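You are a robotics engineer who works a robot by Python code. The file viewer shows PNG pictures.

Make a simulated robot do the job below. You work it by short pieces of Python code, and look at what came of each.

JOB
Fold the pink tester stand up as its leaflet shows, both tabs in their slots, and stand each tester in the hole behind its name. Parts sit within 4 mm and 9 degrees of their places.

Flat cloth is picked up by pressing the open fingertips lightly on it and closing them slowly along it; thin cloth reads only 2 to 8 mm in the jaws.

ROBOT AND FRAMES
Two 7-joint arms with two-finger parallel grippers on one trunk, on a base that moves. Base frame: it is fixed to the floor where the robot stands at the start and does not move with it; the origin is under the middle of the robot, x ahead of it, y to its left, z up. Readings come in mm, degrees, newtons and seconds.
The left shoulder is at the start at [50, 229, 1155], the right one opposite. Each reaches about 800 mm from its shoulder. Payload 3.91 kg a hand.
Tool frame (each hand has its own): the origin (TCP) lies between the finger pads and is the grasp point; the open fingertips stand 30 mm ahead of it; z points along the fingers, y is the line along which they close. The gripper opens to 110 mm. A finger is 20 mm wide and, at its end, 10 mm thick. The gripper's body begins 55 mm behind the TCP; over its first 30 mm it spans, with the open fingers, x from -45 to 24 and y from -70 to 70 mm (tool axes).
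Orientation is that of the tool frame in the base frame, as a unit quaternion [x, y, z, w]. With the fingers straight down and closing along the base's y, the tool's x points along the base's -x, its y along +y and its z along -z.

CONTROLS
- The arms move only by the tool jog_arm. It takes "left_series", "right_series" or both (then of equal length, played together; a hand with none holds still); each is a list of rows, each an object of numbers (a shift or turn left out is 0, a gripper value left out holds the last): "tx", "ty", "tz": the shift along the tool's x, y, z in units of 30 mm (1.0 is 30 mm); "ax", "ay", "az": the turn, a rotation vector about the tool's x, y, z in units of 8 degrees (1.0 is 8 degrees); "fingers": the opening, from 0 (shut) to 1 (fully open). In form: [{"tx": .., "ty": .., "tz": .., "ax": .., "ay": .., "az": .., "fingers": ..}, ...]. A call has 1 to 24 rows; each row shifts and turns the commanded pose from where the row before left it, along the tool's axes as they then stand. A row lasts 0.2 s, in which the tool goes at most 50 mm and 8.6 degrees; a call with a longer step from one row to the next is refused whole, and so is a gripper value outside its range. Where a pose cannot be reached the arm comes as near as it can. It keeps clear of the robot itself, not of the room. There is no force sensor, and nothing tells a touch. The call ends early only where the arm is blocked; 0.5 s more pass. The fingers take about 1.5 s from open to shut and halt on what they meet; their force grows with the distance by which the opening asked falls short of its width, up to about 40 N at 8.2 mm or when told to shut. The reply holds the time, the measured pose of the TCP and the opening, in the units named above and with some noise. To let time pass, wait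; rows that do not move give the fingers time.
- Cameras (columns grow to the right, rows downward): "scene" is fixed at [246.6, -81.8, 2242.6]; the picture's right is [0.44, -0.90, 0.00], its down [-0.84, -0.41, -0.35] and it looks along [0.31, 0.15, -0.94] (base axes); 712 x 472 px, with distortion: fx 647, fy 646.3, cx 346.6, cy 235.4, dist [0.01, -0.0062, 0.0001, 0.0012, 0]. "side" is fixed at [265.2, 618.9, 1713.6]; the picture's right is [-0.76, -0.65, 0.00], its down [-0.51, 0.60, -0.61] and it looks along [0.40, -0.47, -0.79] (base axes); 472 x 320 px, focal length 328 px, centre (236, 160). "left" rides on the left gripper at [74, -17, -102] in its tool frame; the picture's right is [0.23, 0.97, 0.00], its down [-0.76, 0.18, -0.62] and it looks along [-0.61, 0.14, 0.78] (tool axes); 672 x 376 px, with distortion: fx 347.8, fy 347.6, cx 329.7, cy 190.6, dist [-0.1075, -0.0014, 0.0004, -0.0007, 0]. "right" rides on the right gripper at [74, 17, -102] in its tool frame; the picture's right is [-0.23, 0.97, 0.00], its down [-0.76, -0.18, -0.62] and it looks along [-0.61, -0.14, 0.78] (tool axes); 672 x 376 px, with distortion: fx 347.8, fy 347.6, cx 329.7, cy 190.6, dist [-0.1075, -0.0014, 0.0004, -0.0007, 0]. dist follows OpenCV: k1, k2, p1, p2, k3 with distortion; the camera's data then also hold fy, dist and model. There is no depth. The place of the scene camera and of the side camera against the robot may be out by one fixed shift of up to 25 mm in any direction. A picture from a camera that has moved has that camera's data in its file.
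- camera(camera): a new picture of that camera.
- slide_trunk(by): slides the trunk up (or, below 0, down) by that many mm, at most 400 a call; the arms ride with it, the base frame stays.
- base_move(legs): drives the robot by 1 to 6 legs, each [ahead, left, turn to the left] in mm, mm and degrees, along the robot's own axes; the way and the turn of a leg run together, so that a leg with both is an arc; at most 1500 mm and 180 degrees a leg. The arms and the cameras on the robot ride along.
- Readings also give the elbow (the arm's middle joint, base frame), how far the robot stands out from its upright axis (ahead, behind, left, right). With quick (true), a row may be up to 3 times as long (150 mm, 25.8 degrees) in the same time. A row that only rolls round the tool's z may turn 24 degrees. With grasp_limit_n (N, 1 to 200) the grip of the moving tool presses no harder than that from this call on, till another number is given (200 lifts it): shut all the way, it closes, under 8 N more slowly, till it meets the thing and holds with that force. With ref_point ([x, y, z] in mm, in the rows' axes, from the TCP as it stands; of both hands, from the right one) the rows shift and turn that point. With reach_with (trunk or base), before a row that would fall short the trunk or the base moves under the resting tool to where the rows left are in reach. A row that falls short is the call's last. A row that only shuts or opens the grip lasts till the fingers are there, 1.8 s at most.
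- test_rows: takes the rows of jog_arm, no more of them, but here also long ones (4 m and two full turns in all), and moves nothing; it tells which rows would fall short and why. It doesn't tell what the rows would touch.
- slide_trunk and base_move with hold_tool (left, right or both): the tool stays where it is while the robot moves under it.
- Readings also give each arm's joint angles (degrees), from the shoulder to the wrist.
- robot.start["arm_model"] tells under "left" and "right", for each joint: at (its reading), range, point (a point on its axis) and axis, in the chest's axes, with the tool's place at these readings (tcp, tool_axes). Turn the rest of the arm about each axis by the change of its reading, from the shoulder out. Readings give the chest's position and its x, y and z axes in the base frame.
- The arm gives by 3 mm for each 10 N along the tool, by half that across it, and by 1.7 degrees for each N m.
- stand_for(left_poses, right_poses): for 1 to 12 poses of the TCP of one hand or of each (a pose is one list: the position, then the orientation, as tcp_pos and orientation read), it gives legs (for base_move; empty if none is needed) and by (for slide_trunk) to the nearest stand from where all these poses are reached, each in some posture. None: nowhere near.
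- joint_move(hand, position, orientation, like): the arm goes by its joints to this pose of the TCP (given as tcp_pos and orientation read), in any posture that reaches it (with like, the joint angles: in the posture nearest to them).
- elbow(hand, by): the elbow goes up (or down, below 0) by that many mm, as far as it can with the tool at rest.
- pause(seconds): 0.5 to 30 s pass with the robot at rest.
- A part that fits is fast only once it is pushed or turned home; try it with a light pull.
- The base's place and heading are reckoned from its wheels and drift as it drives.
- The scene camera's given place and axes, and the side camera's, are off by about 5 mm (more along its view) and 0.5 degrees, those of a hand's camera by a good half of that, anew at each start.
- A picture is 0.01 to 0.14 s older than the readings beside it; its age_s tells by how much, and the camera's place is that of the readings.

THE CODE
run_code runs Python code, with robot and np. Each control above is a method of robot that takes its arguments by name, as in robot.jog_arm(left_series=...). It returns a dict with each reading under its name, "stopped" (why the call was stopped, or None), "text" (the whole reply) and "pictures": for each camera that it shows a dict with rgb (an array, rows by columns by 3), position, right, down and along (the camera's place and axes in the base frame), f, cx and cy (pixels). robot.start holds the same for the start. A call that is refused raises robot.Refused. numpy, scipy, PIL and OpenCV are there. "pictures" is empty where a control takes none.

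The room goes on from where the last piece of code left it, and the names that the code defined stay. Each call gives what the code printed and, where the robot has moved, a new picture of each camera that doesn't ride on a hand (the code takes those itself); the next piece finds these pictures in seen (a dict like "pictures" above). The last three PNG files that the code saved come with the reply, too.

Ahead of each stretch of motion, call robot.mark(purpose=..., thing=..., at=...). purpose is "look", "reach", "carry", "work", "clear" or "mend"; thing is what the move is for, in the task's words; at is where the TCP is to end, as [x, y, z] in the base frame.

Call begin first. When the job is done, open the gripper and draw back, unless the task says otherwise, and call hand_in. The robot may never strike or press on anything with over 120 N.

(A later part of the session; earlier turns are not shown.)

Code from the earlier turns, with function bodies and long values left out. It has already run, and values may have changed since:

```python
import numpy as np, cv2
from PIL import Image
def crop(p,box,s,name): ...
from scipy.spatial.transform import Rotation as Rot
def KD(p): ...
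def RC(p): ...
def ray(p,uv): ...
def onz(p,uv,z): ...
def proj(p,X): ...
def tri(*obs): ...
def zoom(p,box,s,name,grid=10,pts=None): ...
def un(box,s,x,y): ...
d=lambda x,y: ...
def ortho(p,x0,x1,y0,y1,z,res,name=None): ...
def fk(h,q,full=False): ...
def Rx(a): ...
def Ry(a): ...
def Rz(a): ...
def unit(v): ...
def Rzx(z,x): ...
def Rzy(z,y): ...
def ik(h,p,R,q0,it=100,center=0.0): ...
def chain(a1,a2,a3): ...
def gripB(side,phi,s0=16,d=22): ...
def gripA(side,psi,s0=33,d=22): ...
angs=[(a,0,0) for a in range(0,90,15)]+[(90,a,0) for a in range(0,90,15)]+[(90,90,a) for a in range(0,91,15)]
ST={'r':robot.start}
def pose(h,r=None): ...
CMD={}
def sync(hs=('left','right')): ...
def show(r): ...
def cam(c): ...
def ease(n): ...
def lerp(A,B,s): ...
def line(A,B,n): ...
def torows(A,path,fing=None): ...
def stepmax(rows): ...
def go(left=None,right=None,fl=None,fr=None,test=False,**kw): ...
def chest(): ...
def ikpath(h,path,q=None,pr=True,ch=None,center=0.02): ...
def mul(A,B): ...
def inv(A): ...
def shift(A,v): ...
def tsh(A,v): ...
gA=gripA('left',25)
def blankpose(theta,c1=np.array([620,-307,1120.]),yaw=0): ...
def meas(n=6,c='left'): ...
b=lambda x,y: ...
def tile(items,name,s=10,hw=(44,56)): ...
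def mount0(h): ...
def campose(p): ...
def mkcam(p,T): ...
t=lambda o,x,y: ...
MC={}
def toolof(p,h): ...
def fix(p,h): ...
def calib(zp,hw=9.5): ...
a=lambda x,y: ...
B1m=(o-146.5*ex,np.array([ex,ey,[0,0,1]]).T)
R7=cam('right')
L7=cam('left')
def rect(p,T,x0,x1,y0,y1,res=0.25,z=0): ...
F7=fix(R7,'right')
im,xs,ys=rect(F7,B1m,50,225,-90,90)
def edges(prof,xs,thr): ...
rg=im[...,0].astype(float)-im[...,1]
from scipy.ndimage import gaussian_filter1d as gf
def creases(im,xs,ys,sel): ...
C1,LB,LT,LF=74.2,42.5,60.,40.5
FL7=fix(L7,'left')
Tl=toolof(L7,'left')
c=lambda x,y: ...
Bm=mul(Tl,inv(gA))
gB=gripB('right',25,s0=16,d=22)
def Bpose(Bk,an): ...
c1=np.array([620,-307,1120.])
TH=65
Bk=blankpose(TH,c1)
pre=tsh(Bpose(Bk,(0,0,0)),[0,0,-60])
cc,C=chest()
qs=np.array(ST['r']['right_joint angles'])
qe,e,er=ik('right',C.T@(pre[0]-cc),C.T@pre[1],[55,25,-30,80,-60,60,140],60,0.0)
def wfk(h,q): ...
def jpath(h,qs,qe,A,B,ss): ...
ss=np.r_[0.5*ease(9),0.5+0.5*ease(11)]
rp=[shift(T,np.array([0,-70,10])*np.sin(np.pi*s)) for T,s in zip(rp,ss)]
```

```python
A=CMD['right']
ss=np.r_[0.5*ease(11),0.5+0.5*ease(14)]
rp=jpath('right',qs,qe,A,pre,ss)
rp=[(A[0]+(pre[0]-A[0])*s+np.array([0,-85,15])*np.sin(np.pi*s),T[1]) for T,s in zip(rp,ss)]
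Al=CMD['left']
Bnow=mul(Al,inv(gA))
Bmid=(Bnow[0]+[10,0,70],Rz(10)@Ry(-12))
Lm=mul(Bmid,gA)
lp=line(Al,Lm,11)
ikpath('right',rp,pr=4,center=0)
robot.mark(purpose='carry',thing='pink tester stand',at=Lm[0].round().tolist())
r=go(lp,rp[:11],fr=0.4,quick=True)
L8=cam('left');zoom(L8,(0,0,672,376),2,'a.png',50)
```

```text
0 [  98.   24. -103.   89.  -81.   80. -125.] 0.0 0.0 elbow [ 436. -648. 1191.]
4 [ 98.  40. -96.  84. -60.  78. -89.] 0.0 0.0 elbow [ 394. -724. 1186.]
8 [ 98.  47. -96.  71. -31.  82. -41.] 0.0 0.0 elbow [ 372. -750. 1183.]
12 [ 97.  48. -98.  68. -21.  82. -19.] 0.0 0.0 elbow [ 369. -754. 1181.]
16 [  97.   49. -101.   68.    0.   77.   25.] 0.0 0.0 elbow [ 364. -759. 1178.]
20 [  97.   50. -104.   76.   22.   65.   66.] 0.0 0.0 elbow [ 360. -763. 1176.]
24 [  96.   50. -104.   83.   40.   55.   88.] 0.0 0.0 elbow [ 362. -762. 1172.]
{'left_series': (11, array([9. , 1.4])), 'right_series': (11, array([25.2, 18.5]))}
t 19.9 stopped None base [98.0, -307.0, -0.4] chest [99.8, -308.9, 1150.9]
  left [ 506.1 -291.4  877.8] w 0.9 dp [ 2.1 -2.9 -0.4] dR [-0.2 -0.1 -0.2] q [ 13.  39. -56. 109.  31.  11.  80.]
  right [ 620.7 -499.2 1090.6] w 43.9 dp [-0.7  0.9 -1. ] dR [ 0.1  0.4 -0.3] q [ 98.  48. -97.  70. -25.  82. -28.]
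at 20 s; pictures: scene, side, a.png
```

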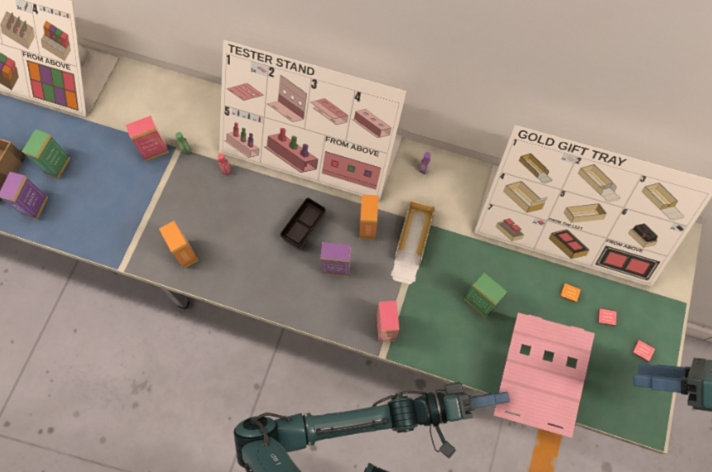

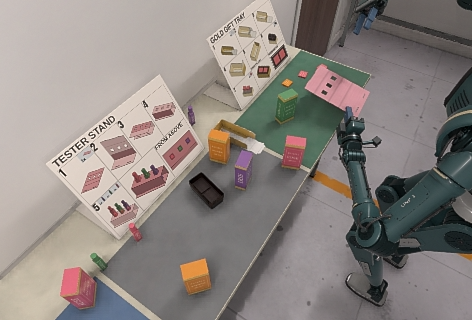

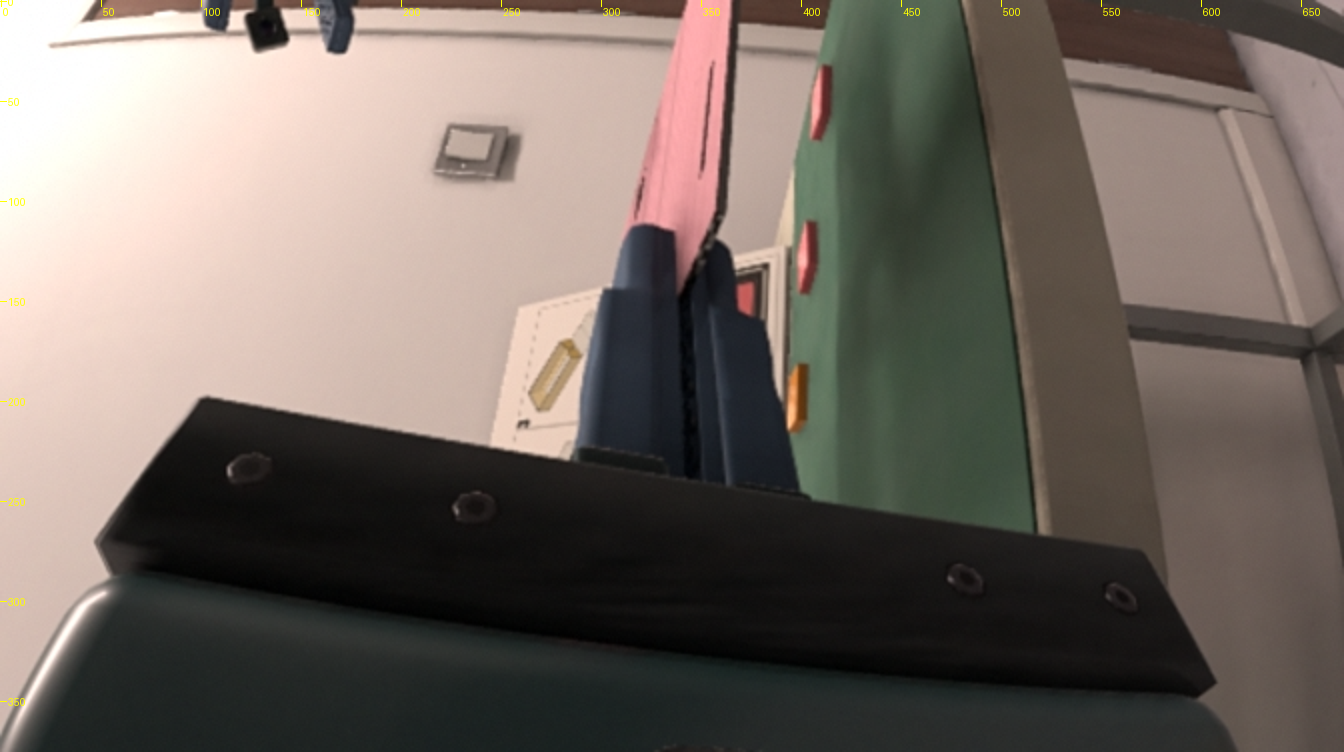

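```python
OBS={'rose':(561,-30,40,923),'green':(712,-195,42,923),'purple':(628,130,40,923),'orange':(765,108,38,923),'amber':(515,470,40,923),'pinkbox':(718,680,42,923)}
def handpts(h,T,q=None,ch=None,w=110):
    sg=1 if h=='right' else -1
    L_=[(tsh(T,[0,s*(w/2+6),z])[0],12) for s in(-1,1) for z in(20,-5,-30)]
    L_+=[(tsh(T,[x,y,z])[0],8) for x in(-40,20) for y in(-65,-30,0,30,65) for z in(-60,-85,-105)]
    L_+=[(tsh(T,[0,0,z])[0],r) for z,r in((-130,48),(-160,50),(-190,58))]
    L_+=[(tsh(T,[82,17*sg,-112])[0],28)]
    if q is not None:
        cc,C=ch or chest();pts=fk(h,q,True)[2]@C.T+cc
        L_+=[(pts[3]+(pts[5]-pts[3])*s,48) for s in np.linspace(0.1,0.9,7)]+[(pts[3],60)]
    return L_
def clear(h,path,w=110,ch=None,q=None):
    cc,C=ch or chest();q=np.array(ST['r'][h+'_joint angles']) if q is None else q;best={}
    for i,T in enumerate(path):
        q,e,er=ik(h,C.T@(T[0]-cc),C.T@T[1],q,25,0)
        for p,rad in handpts(h,T,q,(cc,C),w):
            for k,(x,y,rr,top) in OBS.items():
                d=np.hypot(max(0,np.hypot(p[0]-x,p[1]-y)-rr),max(0,p[2]-top))-rad
                if k not in best or d<best[k][0]: best[k]=(round(float(d)),i)
    print(h,{k:v for k,v in best.items() if v[0]<80},'q',q.round(0))
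Le=mul(Bk,gA);Al=CMD['left'];s2=ease(14)
lp=[(Al[0]+(Le[0]-Al[0])*np.array([s**2,s**1.5,1-(1-s)**1.6]),lerp(Al,Le,s**1.2)[1]) for s in s2]
clear('left',lp,10)
fp=[mul(blankpose(TH*(1-a/90),c1),gA) for a in range(0,91,15)]
clear('left',lp+fp,10)
for T,U in zip(lp,rp[11:]):
    Bq=mul(T,inv(gA));print(mul(inv(Bq),tsh(U,[0,0,30]))[0])
r=go(lp,rp[11:],test=True)
```

```text
left {'rose': (21, 10)} q [ 53.  48. -65.  95.  13.  44.  88.]
left {'rose': (21, 10)} q [ 90.  63. -96. 118.  26.  11. 151.]
[ 149.  -116.3  172.5]
[ 154.4 -118.2  159.4]
[ 162.5 -120.8  138.5]
[ 169.5 -122.7  116.2]
[ 174.4 -123.7   94.7]
[ 177.2 -123.8   74.4]
[ 178.1 -123.2   56. ]
[ 177.4 -121.9   39.7]
[ 175.8 -120.3   26. ]
[ 173.9 -118.4   15.1]
[ 172.7 -116.7    7.1]
[ 173.2 -115.4    2.3]
[ 175.1 -114.7    0.4]
[ 176.6 -114.4   -0. ]
{'left_series': (14, array([24.9,  5.3])), 'right_series': (14, array([12.4, 13.9]))}
every row is in reach
at 20 s; pictures: scene, side
```

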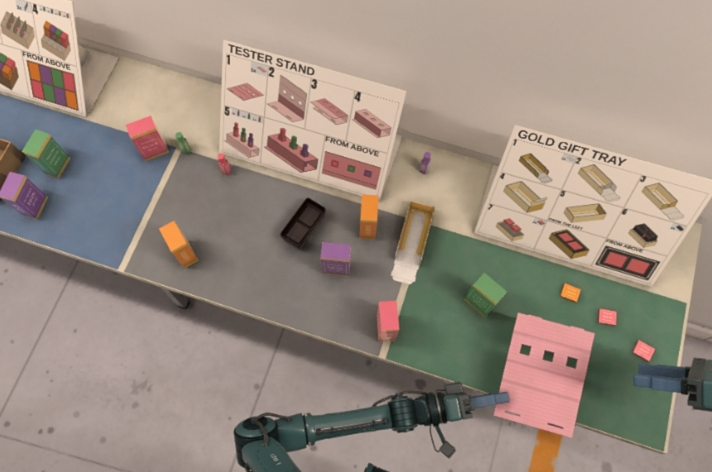

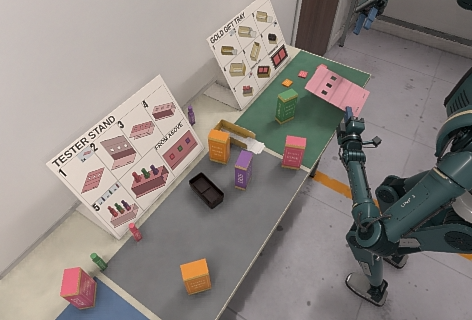

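```python
cc,C=chest()
def plan2(TH,c1,yaw=0):
    Bk=blankpose(TH,c1,yaw);pre=tsh(Bpose(Bk,(0,0,0)),[0,0,-60])
    Le=mul(Bk,gA);Al=CMD['left'];s2=ease(14)
    lp=[(Al[0]+(Le[0]-Al[0])*np.array([s**2,s**1.5,1-(1-s)**1.6]),lerp(Al,Le,s**1.2)[1]) for s in s2]
    qs=np.array(ST['r']['right_joint angles'])
    qe,e,er=ik('right',C.T@(pre[0]-cc),C.T@pre[1],[90,50,-100,80,45,45,150-TH],60,0.0)
    A=CMD['right'];rp=jpath('right',qs,qe,A,pre,s2)
    rp=[(A[0]+(pre[0]-A[0])*s+np.array([0,-25,0])*np.sin(np.pi*s),T[1]) for T,s in zip(rp,s2)]
    fa=[mul(blankpose(TH*(1-a/90),c1,yaw),gA) for a in range(0,91,15)]
    fb=[Bpose(blankpose(TH*(1-a/90),c1,yaw),(a,0,0)) for a in range(0,90,15)]+[Bpose(blankpose(0,c1,yaw),an) for an in angs[6:]]
    return Bk,pre,lp,rp,fa,fb
for TH,c1 in((0,[620,-307,1080.]),(30,[620,-307,1100.]),(45,[630,-307,1120.])):
    Bk,pre,lp,rp,fa,fb=plan2(TH,np.array(c1))
    print('TH',TH);clear('left',lp+fa,10);clear('right',rp+fb,10)
    q=ikpath('right',rp,pr=100,center=0);ikpath('right',fb,q,pr=3,center=0)
    r=go(right=rp[1::3]+[rp[-1]]+fb[:1]+fb[2::2],test=True)
    r=go(left=lp[1::3]+[lp[-1]]+fa,test=True)
```

```text
TH 0
left {} q [  93.   62. -107.  117.   51.   16.  123.]
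right {} q [ 84.  53. -75. 102. -43.  54. -54.]
0 [ 98.  47. -97.  69. -24.  82. -24.] 0.0 0.0 elbow [ 370. -754. 1179.]
13 [ 102.   45. -122.   80.   41.   40.  145.] 0.0 0.0 elbow [ 378. -745. 1188.]
0 [  99.   36. -119.   74.   44.   37.  144.] 0.0 0.0 elbow [ 409. -706. 1182.]
3 [  92.   41. -101.   78.   41.   44.  102.] 0.0 0.0 elbow [ 395. -727. 1154.]
6 [ 86.  45. -91.  86.  32.  56.  66.] 0.0 0.0 elbow [ 379. -746. 1136.]
9 [ 84.  44. -86.  84.  15.  70.  34.] 0.0 0.0 elbow [ 382. -742. 1126.]
12 [ 82.  44. -83.  84.  -6.  76.   1.] 0.0 0.0 elbow [ 383. -741. 1122.]
15 [ 85.  47. -79.  90. -25.  70. -28.] 0.0 0.0 elbow [ 374. -752. 1135.]
18 [ 84.  53. -75. 102. -43.  54. -54.] 0.0 0.0 elbow [ 350. -774. 1135.]
{'right_series': (16, array([60. , 60.1]))}
every row is in reach
{'left_series': (13, array([72.6,  4.5]))}
every row is in reach
TH 30
left {'rose': (57, 13)} q [ 87.  63. -97. 118.  33.  12. 141.]
right {} q [ 89.  53. -78. 102. -41.  54. -53.]
0 [ 98.  47. -97.  69. -24.  82. -25.] 0.0 0.0 elbow [ 370. -754. 1178.]
13 [  98.   48. -112.   81.   43.   45.  117.] 0.0 0.0 elbow [ 369. -756. 1176.]
0 [  98.   39. -109.   77.   45.   41.  116.] 0.0 0.0 elbow [ 399. -720. 1179.]
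3 [  94.   42. -100.   81.   41.   48.   90.] 0.0 0.0 elbow [ 390. -734. 1164.]
6 [ 91.  45. -94.  86.  34.  56.  67.] 0.0 0.0 elbow [ 380. -746. 1153.]
9 [ 88.  45. -89.  85.  18.  70.  35.] 0.0 0.0 elbow [ 382. -743. 1143.]
12 [ 87.  44. -86.  84.  -3.  76.   1.] 0.0 0.0 elbow [ 383. -741. 1138.]
15 [ 89.  47. -82.  89. -22.  70. -27.] 0.0 0.0 elbow [ 374. -752. 1152.]
18 [ 89.  53. -78. 102. -41.  54. -53.] 0.0 0.0 elbow [ 351. -774. 1152.]
{'right_series': (16, array([60. , 52.5]))}
every row is in reach
{'left_series': (13, array([71.8,  6. ]))}
every row is in reach
TH 45
left {'rose': (49, 10)} q [ 92.  62. -99. 116.  29.  12. 149.]
right {} q [ 92.  51. -79.  98. -39.  56. -53.]
0 [ 98.  47. -97.  69. -24.  82. -25.] 0.0 0.0 elbow [ 371. -754. 1179.]
13 [  98.   47. -108.   79.   42.   49.  107.] 0.0 0.0 elbow [ 371. -753. 1177.]
0 [  99.   39. -105.   76.   44.   45.  106.] 0.0 0.0 elbow [ 399. -720. 1183.]
3 [ 96.  42. -99.  79.  40.  50.  87.] 0.0 0.0 elbow [ 392. -730. 1173.]
6 [ 94.  44. -95.  83.  35.  56.  69.] 0.0 0.0 elbow [ 385. -740. 1165.]
9 [ 91.  43. -90.  82.  19.  71.  36.] 0.0 0.0 elbow [ 388. -737. 1154.]
12 [ 89.  43. -87.  81.  -1.  77.   3.] 0.0 0.0 elbow [ 389. -735. 1150.]
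15 [ 92.  45. -83.  86. -21.  72. -26.] 0.0 0.0 elbow [ 380. -745. 1164.]
18 [ 92.  51. -79.  98. -39.  56. -53.] 0.0 0.0 elbow [ 357. -768. 1163.]
{'right_series': (16, array([60. , 48.4]))}
every row is in reach
{'left_series': (13, array([75.8, 10. ]))}
every row is in reach
at 20 s; pictures: scene, side
```

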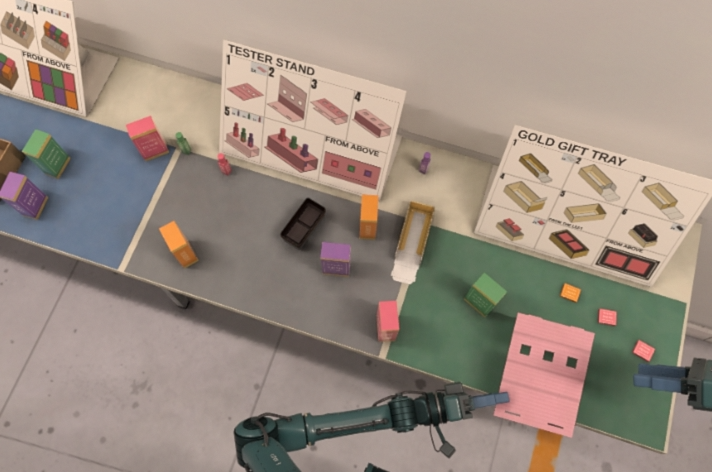

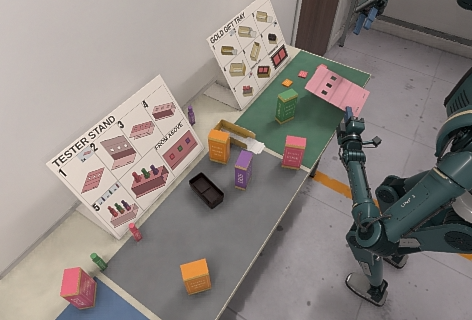

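```python
c1=np.array([620,-307,1065.])
Bk,pre,lp,rp,fa,fb=plan2(0,c1)
clear('left',lp,10);clear('right',rp+fb,30)
gaps=[mul(inv(mul(T,inv(gA))),tsh(U,[0,0,30]))[0] for T,U in zip(lp,rp)];print(np.array(gaps))
assert max(g[1] for g in gaps)<-105
robot.mark(purpose='reach',thing='front panel of the pink tester stand',at=pre[0].round().tolist())
r=go(lp,rp,fr=0.28,quick=True)
L9=cam('left');R9=cam('right');zoom(L9,(0,0,672,376),2,'a.png',50);zoom(R9,(0,0,672,376),2,'b.png',50)
```

```text
left {'rose': (76, 6)} q [  87.   62. -103.  116.   48.   16.  123.]
right {} q [ 82.  53. -76. 103. -44.  53. -55.]
[[ 147.6 -116.3  170.9]
 [ 148.8 -118.2  155.9]
 [ 150.8 -121.7  134. ]
 [ 153.  -125.3  112.2]
 [ 155.6 -128.3   92.1]
 [ 158.5 -130.4   73.6]
 [ 161.6 -131.2   56.9]
 [ 164.9 -130.7   41.9]
 [ 168.1 -128.8   28.8]
 [ 171.1 -125.8   17.6]
 [ 173.7 -122.     8.7]
 [ 175.6 -118.1    2.7]
 [ 176.4 -115.5    0.4]
 [ 176.6 -114.4    0. ]]
{'left_series': (14, array([23. ,  1.5])), 'right_series': (14, array([12.7, 20.2]))}
t 23.2 stopped None base [98.0, -307.0, -0.4] chest [100.0, -307.4, 1149.4]
  left [ 575.6 -222.3 1064.3] w 0.9 dp [ 0.2 -2.6 -0.7] dR [ 0.1 -0.2  0.2] q [ 84.  61. -99. 116.  45.  14. 124.]
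  right [ 708.4 -448.6 1064.2] w 31.0 dp [-1.4  0.  -0.8] dR [ 0.3  0.4 -0.3] q [ 100.   44. -123.   80.   43.   41.  142.]
at 23 s; pictures: scene, side, a.png, b.png
```

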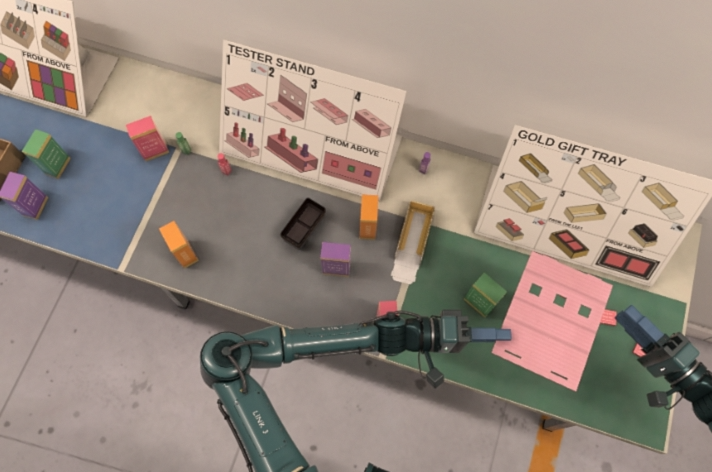

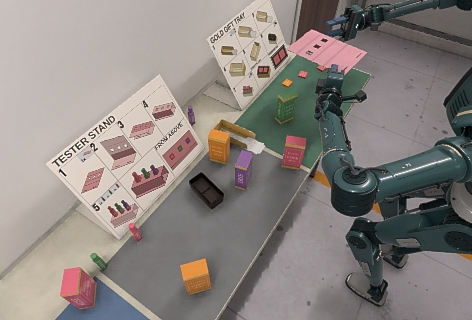

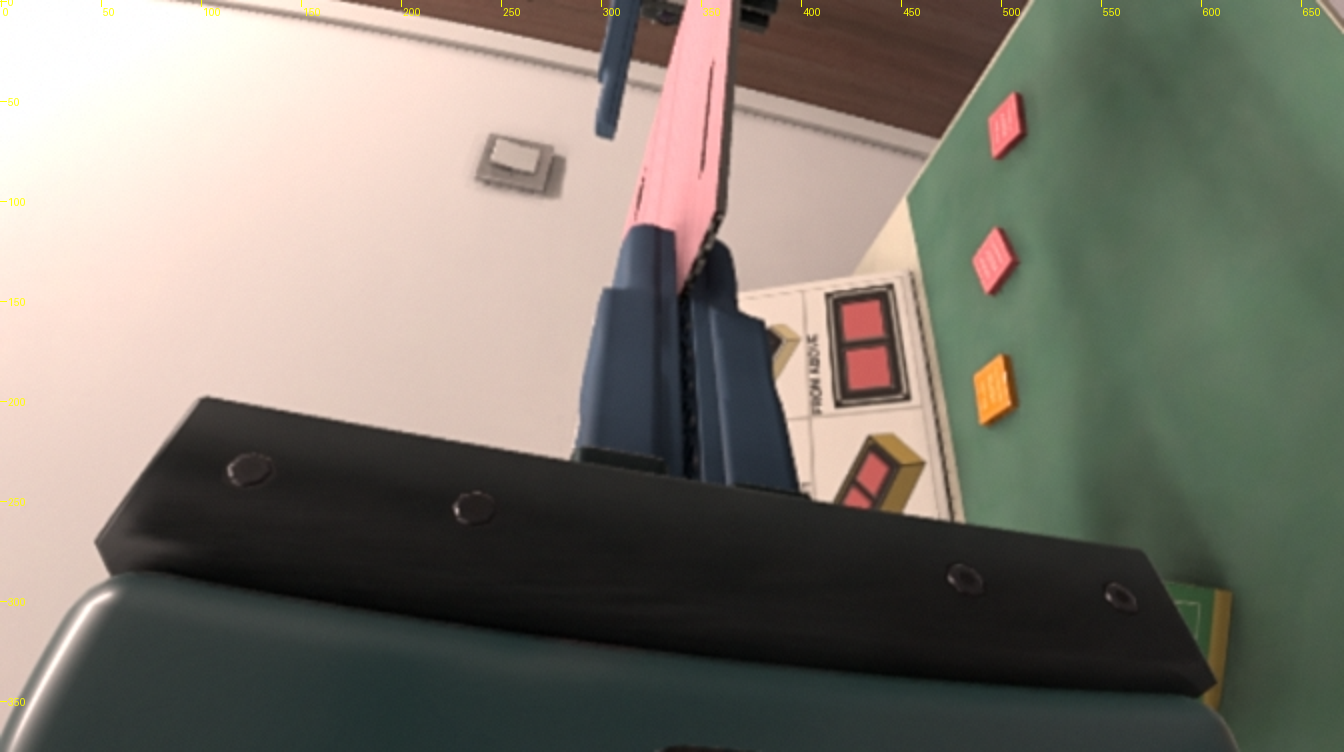

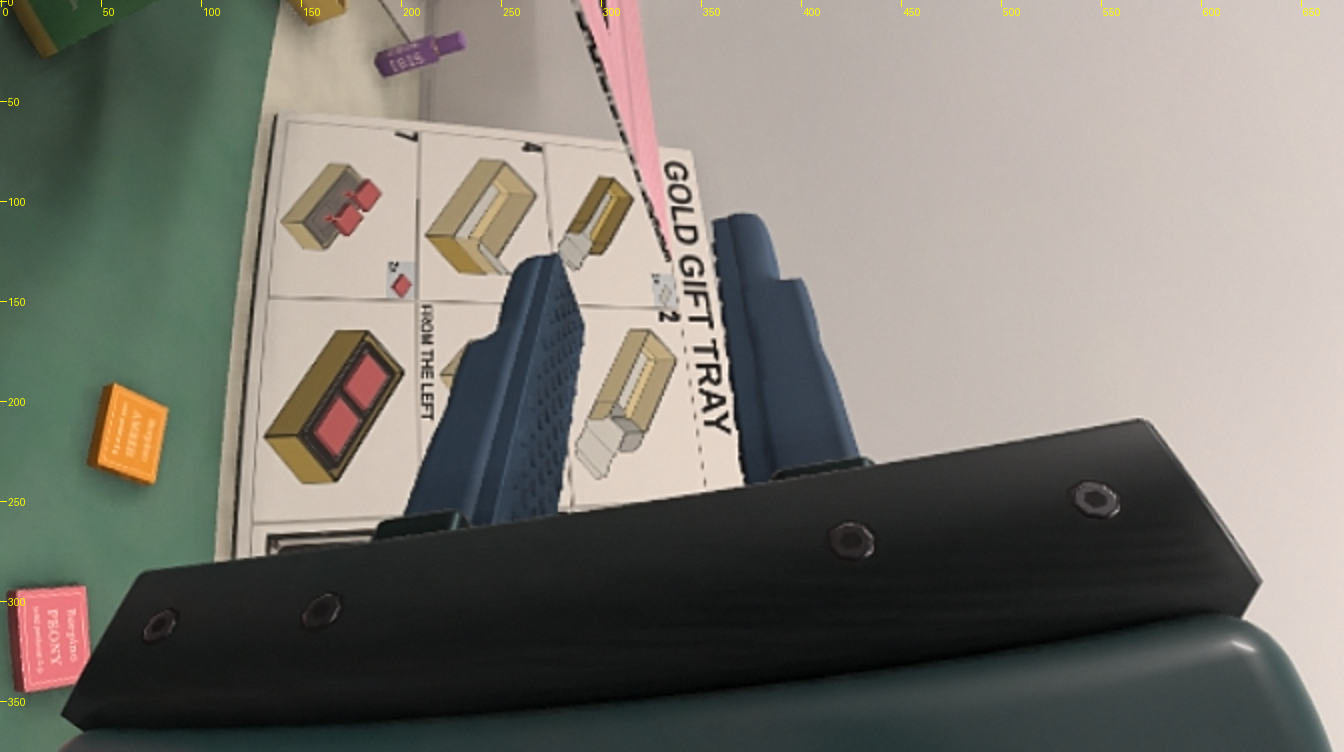

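```python
def est(h,p):
    a=pose(h);b=toolof(p,h);T=lerp(a,b,0.5)
    print(h,'read-CMD',a[0]-CMD[h][0],'cam-CMD',b[0]-CMD[h][0],'dR',np.degrees(Rot.from_matrix(a[1]@CMD[h][1].T).as_rotvec()).round(2).tolist(),np.degrees(Rot.from_matrix(b[1]@CMD[h][1].T).as_rotvec()).round(2).tolist())
    return T
def camat(p,h,T): return mkcam(p,mul(T,MC[h]))
Tl=est('left',L9);Tr=est('right',R9)
Bm=mul(Tl,inv(gA));print(Bm[0],Bk[0])
F9=camat(R9,'right',Tr)
X=np.array([[217.2,-79.8,.75],[217.2,-79.8,-.75],[176.7,-79.8,.75],[150,-79.8,.75],[130,-79.8,.75],[217.2,-57,.75],[219.1,-56,.75],[219.1,-31,.75],[217.2,0,.75],[157,-58,.75],[157,-37.5,.75]])
zoom(F9,(275,0,375,150),7,'a.png',10,pts=proj(F9,X@Bm[1].T+Bm[0]))
zoom(R9,(180,10,240,45),14,'b.png',0)
S9=seen['scene'];zoom(S9,(440,240,680,410),5,'c.png',10)
```

```text
left read-CMD [ 0.2 -2.6 -0.7] cam-CMD [ 0.4 -3.  -1.5] dR [0.05, -0.24, 0.24] [0.02, -0.4, 0.2]
right read-CMD [-1.4  0.  -0.8] cam-CMD [-1.2 -0.2 -1.1] dR [0.26, 0.44, -0.32] [0.31, 0.38, -0.28]
[ 546.4 -309.9 1063.7] [ 545.8 -307.  1065. ]
at 23 s; pictures: a.png, b.png, c.png
```

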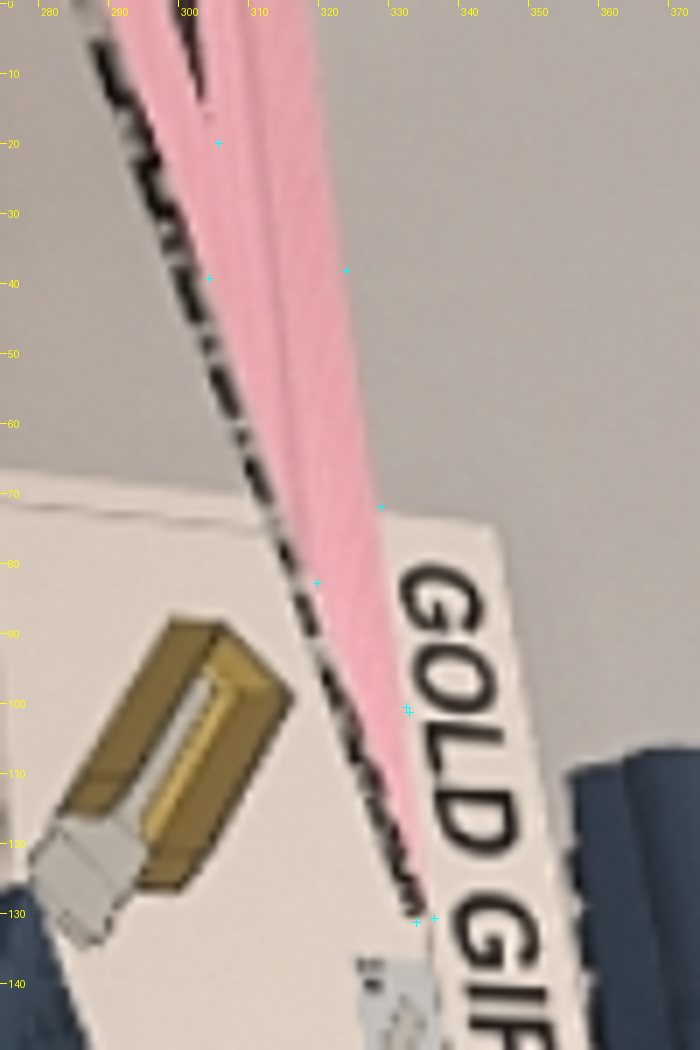

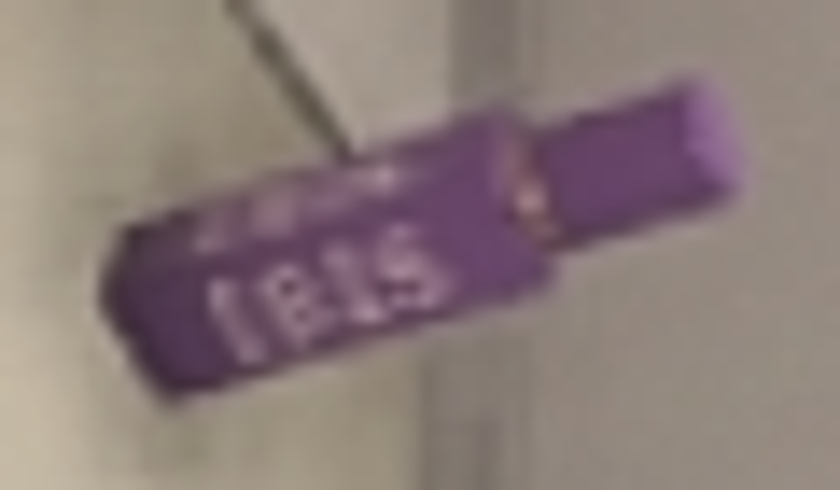

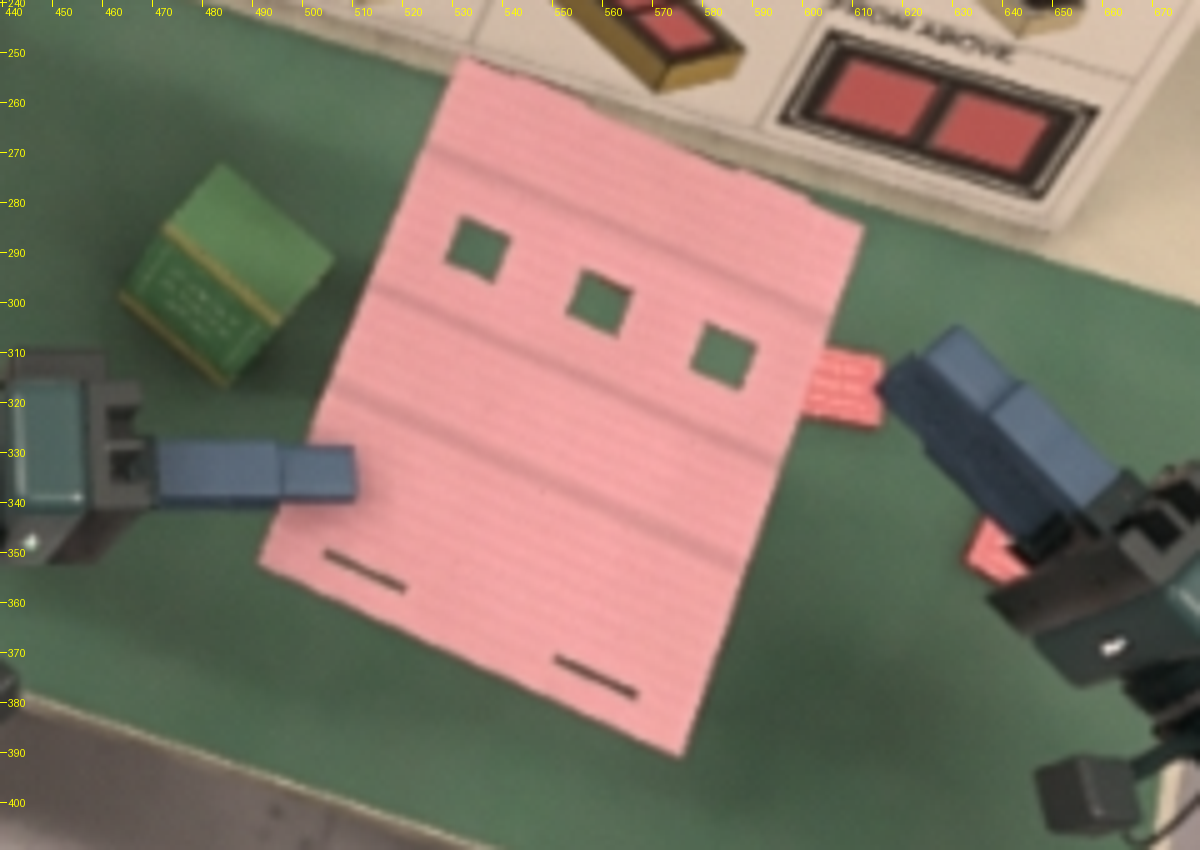

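```python
CMD['left']=Tl;CMD['right']=Tr
Bm=mul(Tl,inv(gA))
gB=gripB('right',25,s0=17,d=22)
GB=shift(Bpose(Bm,(0,0,0)),[0,0,-0.5])
robot.mark(purpose='reach',thing='front panel of the pink tester stand',at=GB[0].round().tolist())
r=go(right=line(CMD['right'],GB,6),fr=[0.28,0.25,0.22,0.18,0.16,0.16])
r=go(right=[GB],fr=0.0,grasp_limit_n=28)
L10=cam('left');R10=cam('right')
Tl=est('left',L10);Tr=est('right',R10)
F10=camat(R10,'right',Tr);Bm=mul(Tl,inv(gA))
zoom(F10,(250,0,420,230),4.5,'a.png',10,pts=proj(F10,X@Bm[1].T+Bm[0]))
zoom(L10,(280,0,400,170),6,'b.png',10)
```

```text
{'right_series': (6, array([14.3,  0.2]))}
t 25.1 stopped None base [98.0, -307.0, -0.4] chest [100.1, -307.4, 1149.4]
  left [ 575.4 -221.9 1064. ] w 0.9 dp [-0.3  0.6  0.1] dR [0.  0.1 0. ] q [ 84.  61. -99. 116.  45.  14. 124.]
  right [ 738.5 -394.8 1065.5] w 17.8 dp [1.4 1.6 1.3] dR [-0.2 -0.5  0.3] q [  97.   35. -120.   72.   45.   39.  142.]
{'right_series': (1, array([0., 0.]))}
t 25.9 stopped None base [98.0, -307.0, -0.4] chest [100.0, -307.4, 1149.4]
  left [ 575.4 -222.  1064. ] w 0.9 dp [-0.3  0.5  0.1] dR [0.  0.1 0. ] q [ 84.  61. -99. 116.  45.  14. 124.]
  right [ 738.5 -395.  1065.6] w 1.0 dp [1.4 1.4 1.4] dR [-0.2 -0.5  0.3] q [  97.   35. -120.   72.   45.   39.  142.]
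left read-CMD [-0.3  0.5  0.1] cam-CMD [-0.1 -0.  -0.8] dR [0.02, 0.08, 0.02] [-0.01, -0.07, -0.0]
right read-CMD [1.4 1.4 1.4] cam-CMD [2.  0.3 0.7] dR [-0.21, -0.47, 0.28] [-0.24, -0.6, 0.09]
at 26 s; pictures: scene, side, a.png, b.png
```

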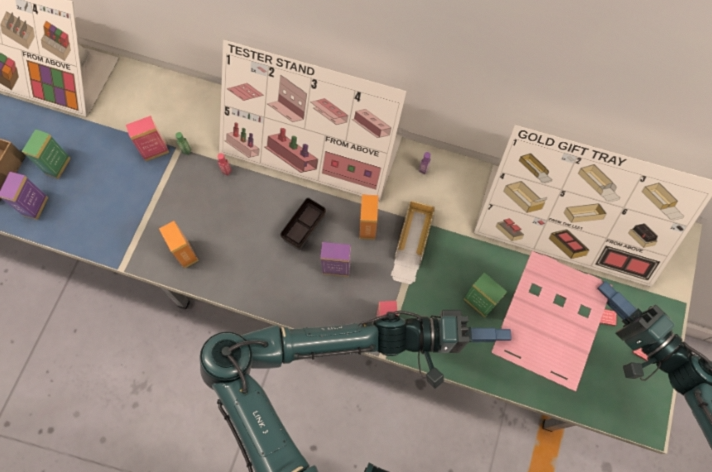

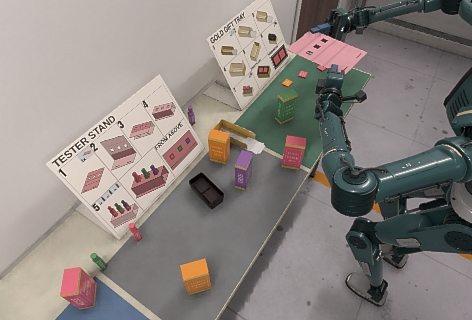

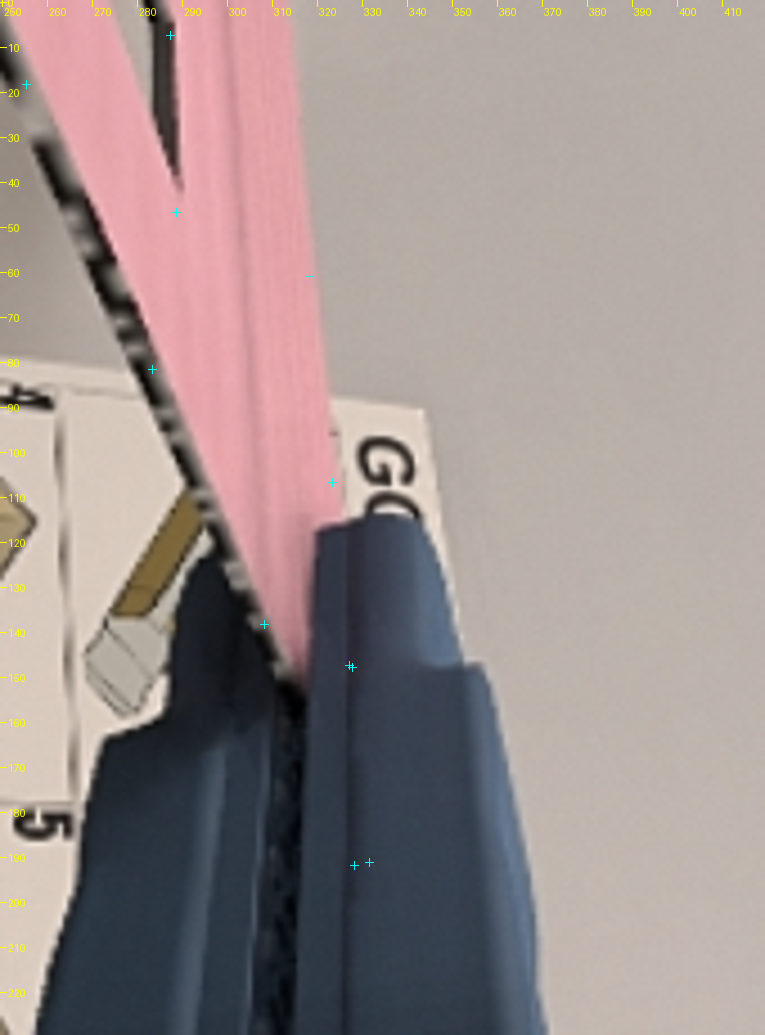

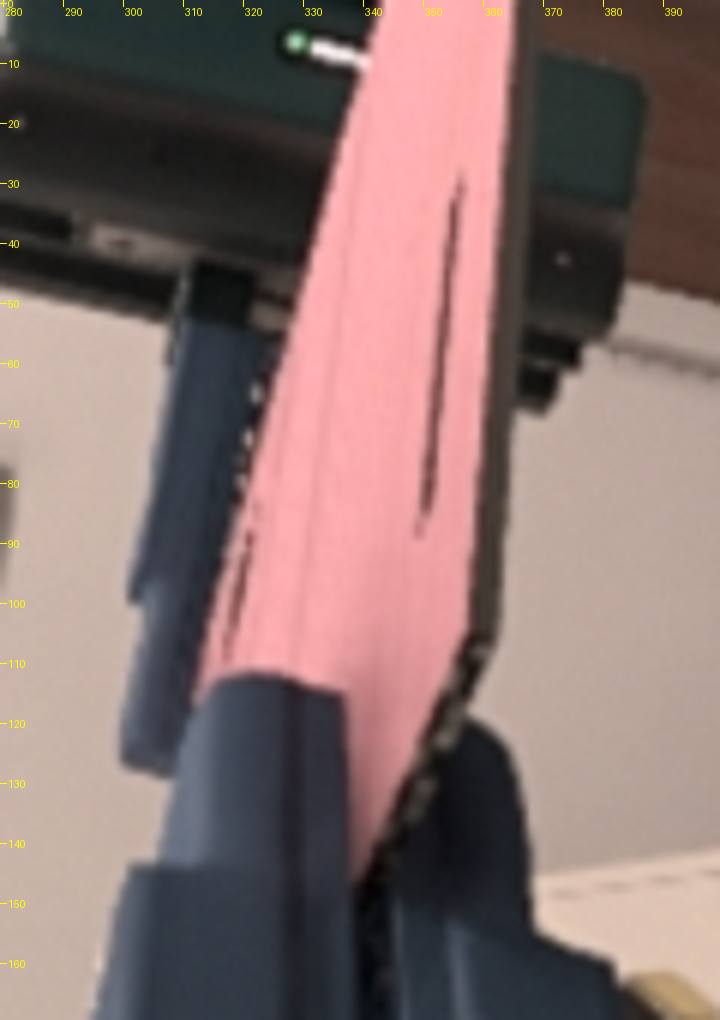

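```python
CMD['right']=Tr
Bf=shift(Bm,[-0.8,0.6,0.3])
gB=mul(inv(mul(Bf,chain(0,0,0))),Tr);print(gB[0],gripB('right',25,17,22)[0],np.degrees(Rot.from_matrix(gB[1]@gripB('right',25)[1].T).as_rotvec()))
def fold(a,b,n):
    a=np.array(a,float);b=np.array(b,float)
    return [Bpose(Bf,a+(b-a)*s) for s in ease(n)]
ss=ease(20)
path=[Bpose(Bf,(92*s,13*s**0.7,6*s**0.7)) for s in ss]
robot.mark(purpose='work',thing='back wall of the pink tester stand',at=path[-1][0].round().tolist())
r=go(right=path)
L11=cam('left');R11=cam('right')
Tl=est('left',L11);Tr=est('right',R11)
zoom(L11,(0,0,672,376),2,'a.png',50);zoom(R11,(0,0,672,376),2,'b.png',50)
```

```text
[ 16.3 -87.3   0.6] [ 13.6 -87.3   0. ] [-0.2 -0.5  0.2]
{'right_series': (20, array([12.2,  6.6]))}
t 30.3 stopped None base [98.0, -307.0, -0.4] chest [99.6, -307.7, 1148.1]
  left [ 577.4 -221.9 1063.4] w 0.9 dp [ 1.7  0.6 -0.5] dR [0.1 0.4 0.1] q [  84.   61. -100.  116.   45.   14.  125.]
  right [ 594.1 -396.8 1179.9] w 1.2 dp [-1.8 -0.6  0.6] dR [ 0.4  0.1 -0.2] q [ 85.  45. -90.  84.  25.  65.  49.]
left read-CMD [ 1.7  0.6 -0.5] cam-CMD [1.2 0.7 1.2] dR [0.12, 0.35, 0.1] [0.15, 0.29, -0.04]
right read-CMD [-1.8 -0.6  0.6] cam-CMD [-1.  -1.6 -0.3] dR [0.42, 0.13, -0.15] [0.38, 0.14, -0.22]
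at 30 s; pictures: scene, side, a.png, b.png
```

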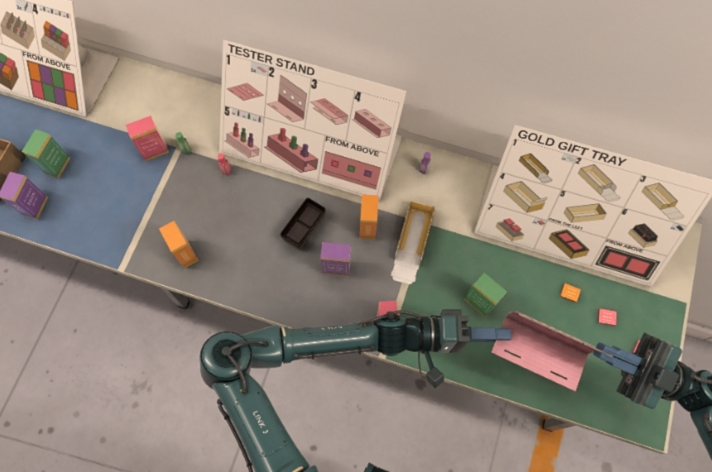

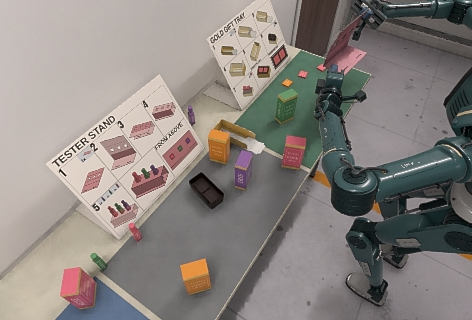

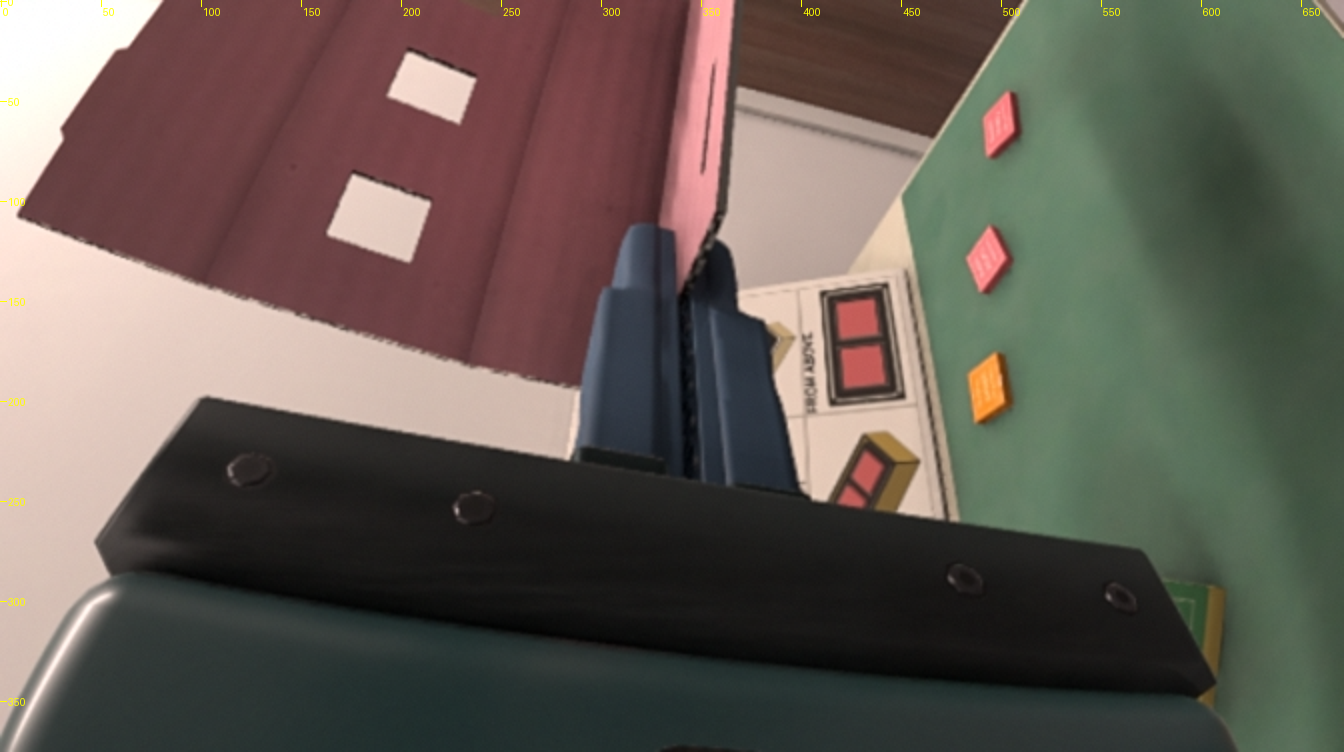

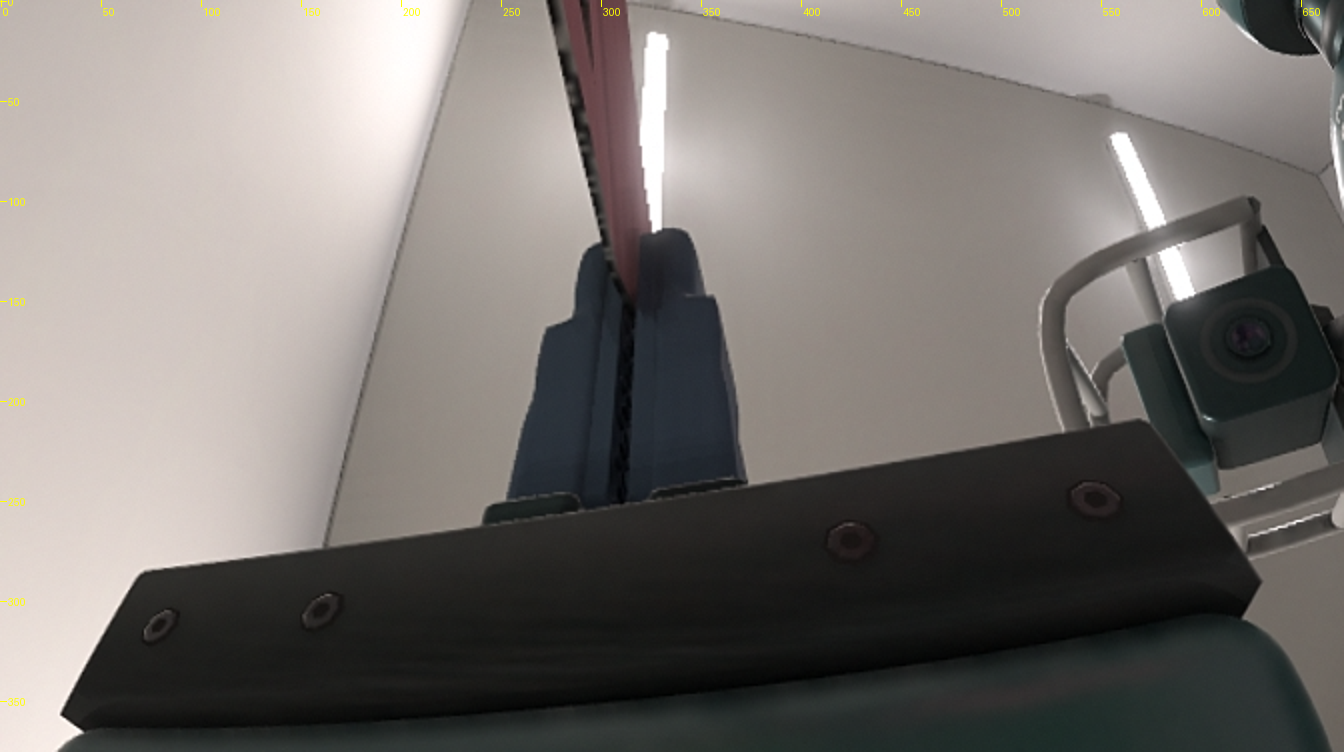

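```python
LC=mkcam(L11,mul(gA,MC['left']))   # left camera in the blank frame
def panels(a1,a2,a3):
    p1=np.array([C1,0,0.]);R1_=Ry(-a1);p2=p1+R1_@[LB,0,0];R2_=Ry(-a1-a2);p3=p2+R2_@[LT,0,0];R3_=Ry(-a1-a2-a3)
    return (p1,R1_),(p2,R2_),(p3,R3_)
def feats(an,zz=.75):
    b,t,f=panels(*an);P_=lambda T,x,y:T[0]+T[1]@[x,y,zz]
    return dict(c2=P_(t,0,79.8),c3=P_(f,0,79.8),FL=P_(f,40.5,79.8),h1a=P_(t,19.9,58),h1b=P_(t,40.2,58),h1c=P_(t,19.9,37.5),h1d=P_(t,40.2,37.5),h2a=P_(t,19.9,10.2),h2b=P_(t,40.2,10.2),tab1=P_(f,42.4,56),tab2=P_(f,42.4,31))
ft=feats((92,13,6))
zoom(mkcam(L11,campose(LC)),(0,0,340,210),4,'a.png',20,pts=proj(LC,np.array(list(ft.values()))))
print({k:proj(LC,v)[0] for k,v in ft.items()})
```

```text
{'c2': array([231.2, 184.7]), 'c3': array([ 98.7, 145.3]), 'FL': array([  4.8, 111.9]), 'h1a': array([201.8, 133.8]), 'h1b': array([159.7, 120. ]), 'h1c': array([212.6, 101.7]), 'h1d': array([173.2,  87.6]), 'h2a': array([225.6,  64.3]), 'h2b': array([189.4,  50.3]), 'tab1': array([27.3, 67.6]), 'tab2': array([53.6, 29.4])}
at 30 s; pictures: a.png
```

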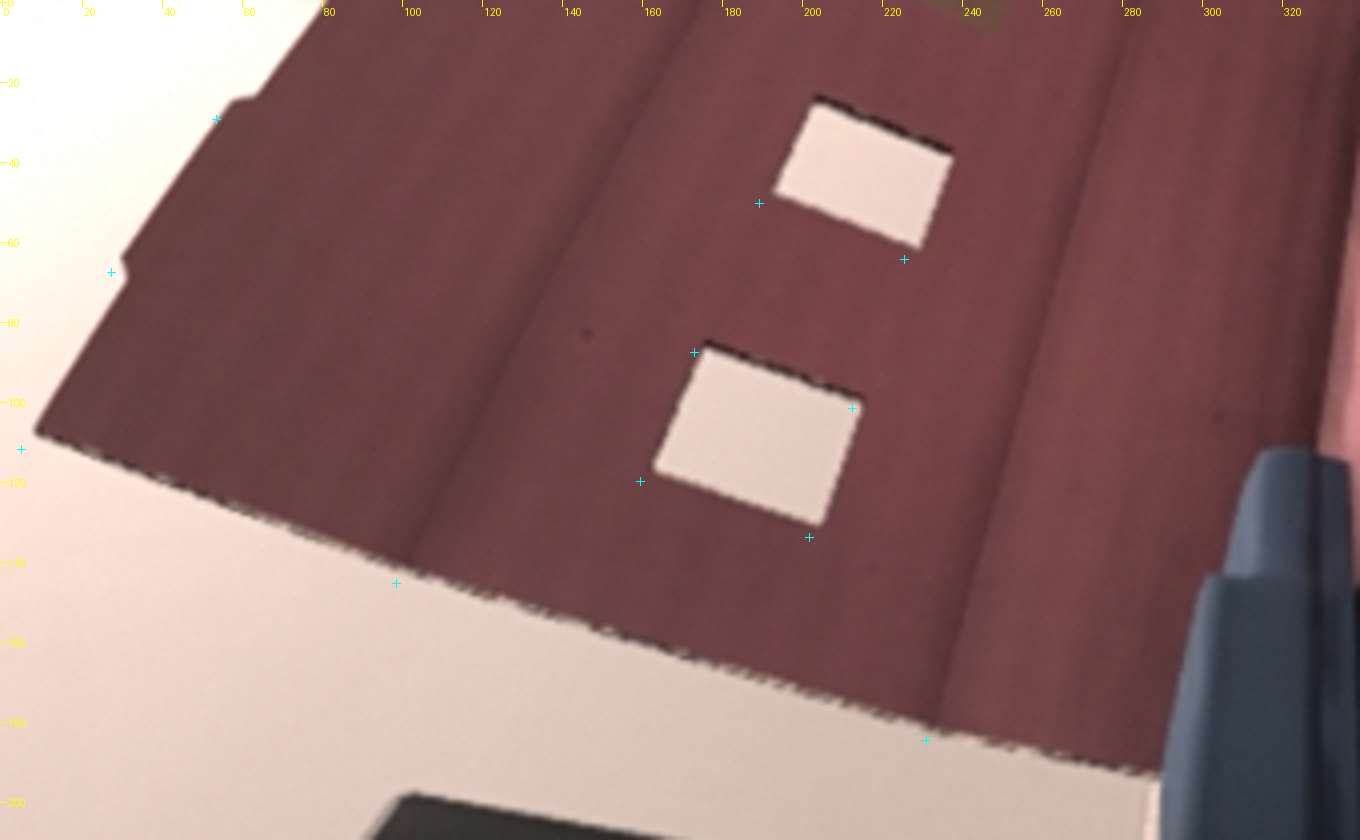

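```python
path=fold((92,13,6),(92,90,10),14)
robot.mark(purpose='work',thing='top panel of the pink tester stand',at=path[-1][0].round().tolist())
r=go(right=path)
L12=cam('left');R12=cam('right')
Tl=est('left',L12);Tr=est('right',R12)
ft=feats((92,90,10))
zoom(L12,(0,0,672,376),2,'a.png',50,pts=proj(LC,np.array(list(ft.values()))));zoom(R12,(0,0,672,376),2,'b.png',50)
```

```text
{'right_series': (14, array([8.9, 7. ]))}
t 33.4 stopped None base [98.0, -307.0, -0.4] chest [99.6, -307.6, 1147.7]
  left [ 576.9 -220.4 1064.9] w 0.9 dp [1.2 2.1 1. ] dR [-0.2  0.4  0.3] q [ 83.  61. -99. 116.  46.  14. 124.]
  right [ 542.6 -395.3 1100.1] w 1.2 dp [0.1 1.1 0.1] dR [0.2 0.2 0.1] q [ 82.  45. -84.  86. -11.  75. -11.]
left read-CMD [1.2 2.1 1. ] cam-CMD [1.1 1.1 1.3] dR [-0.21, 0.36, 0.33] [-0.07, 0.36, 0.46]
right read-CMD [0.1 1.1 0.1] cam-CMD [-0.8  0.4 -1.3] dR [0.17, 0.15, 0.09] [0.21, 0.19, 0.05]
at 33 s; pictures: scene, side, a.png, b.png
```

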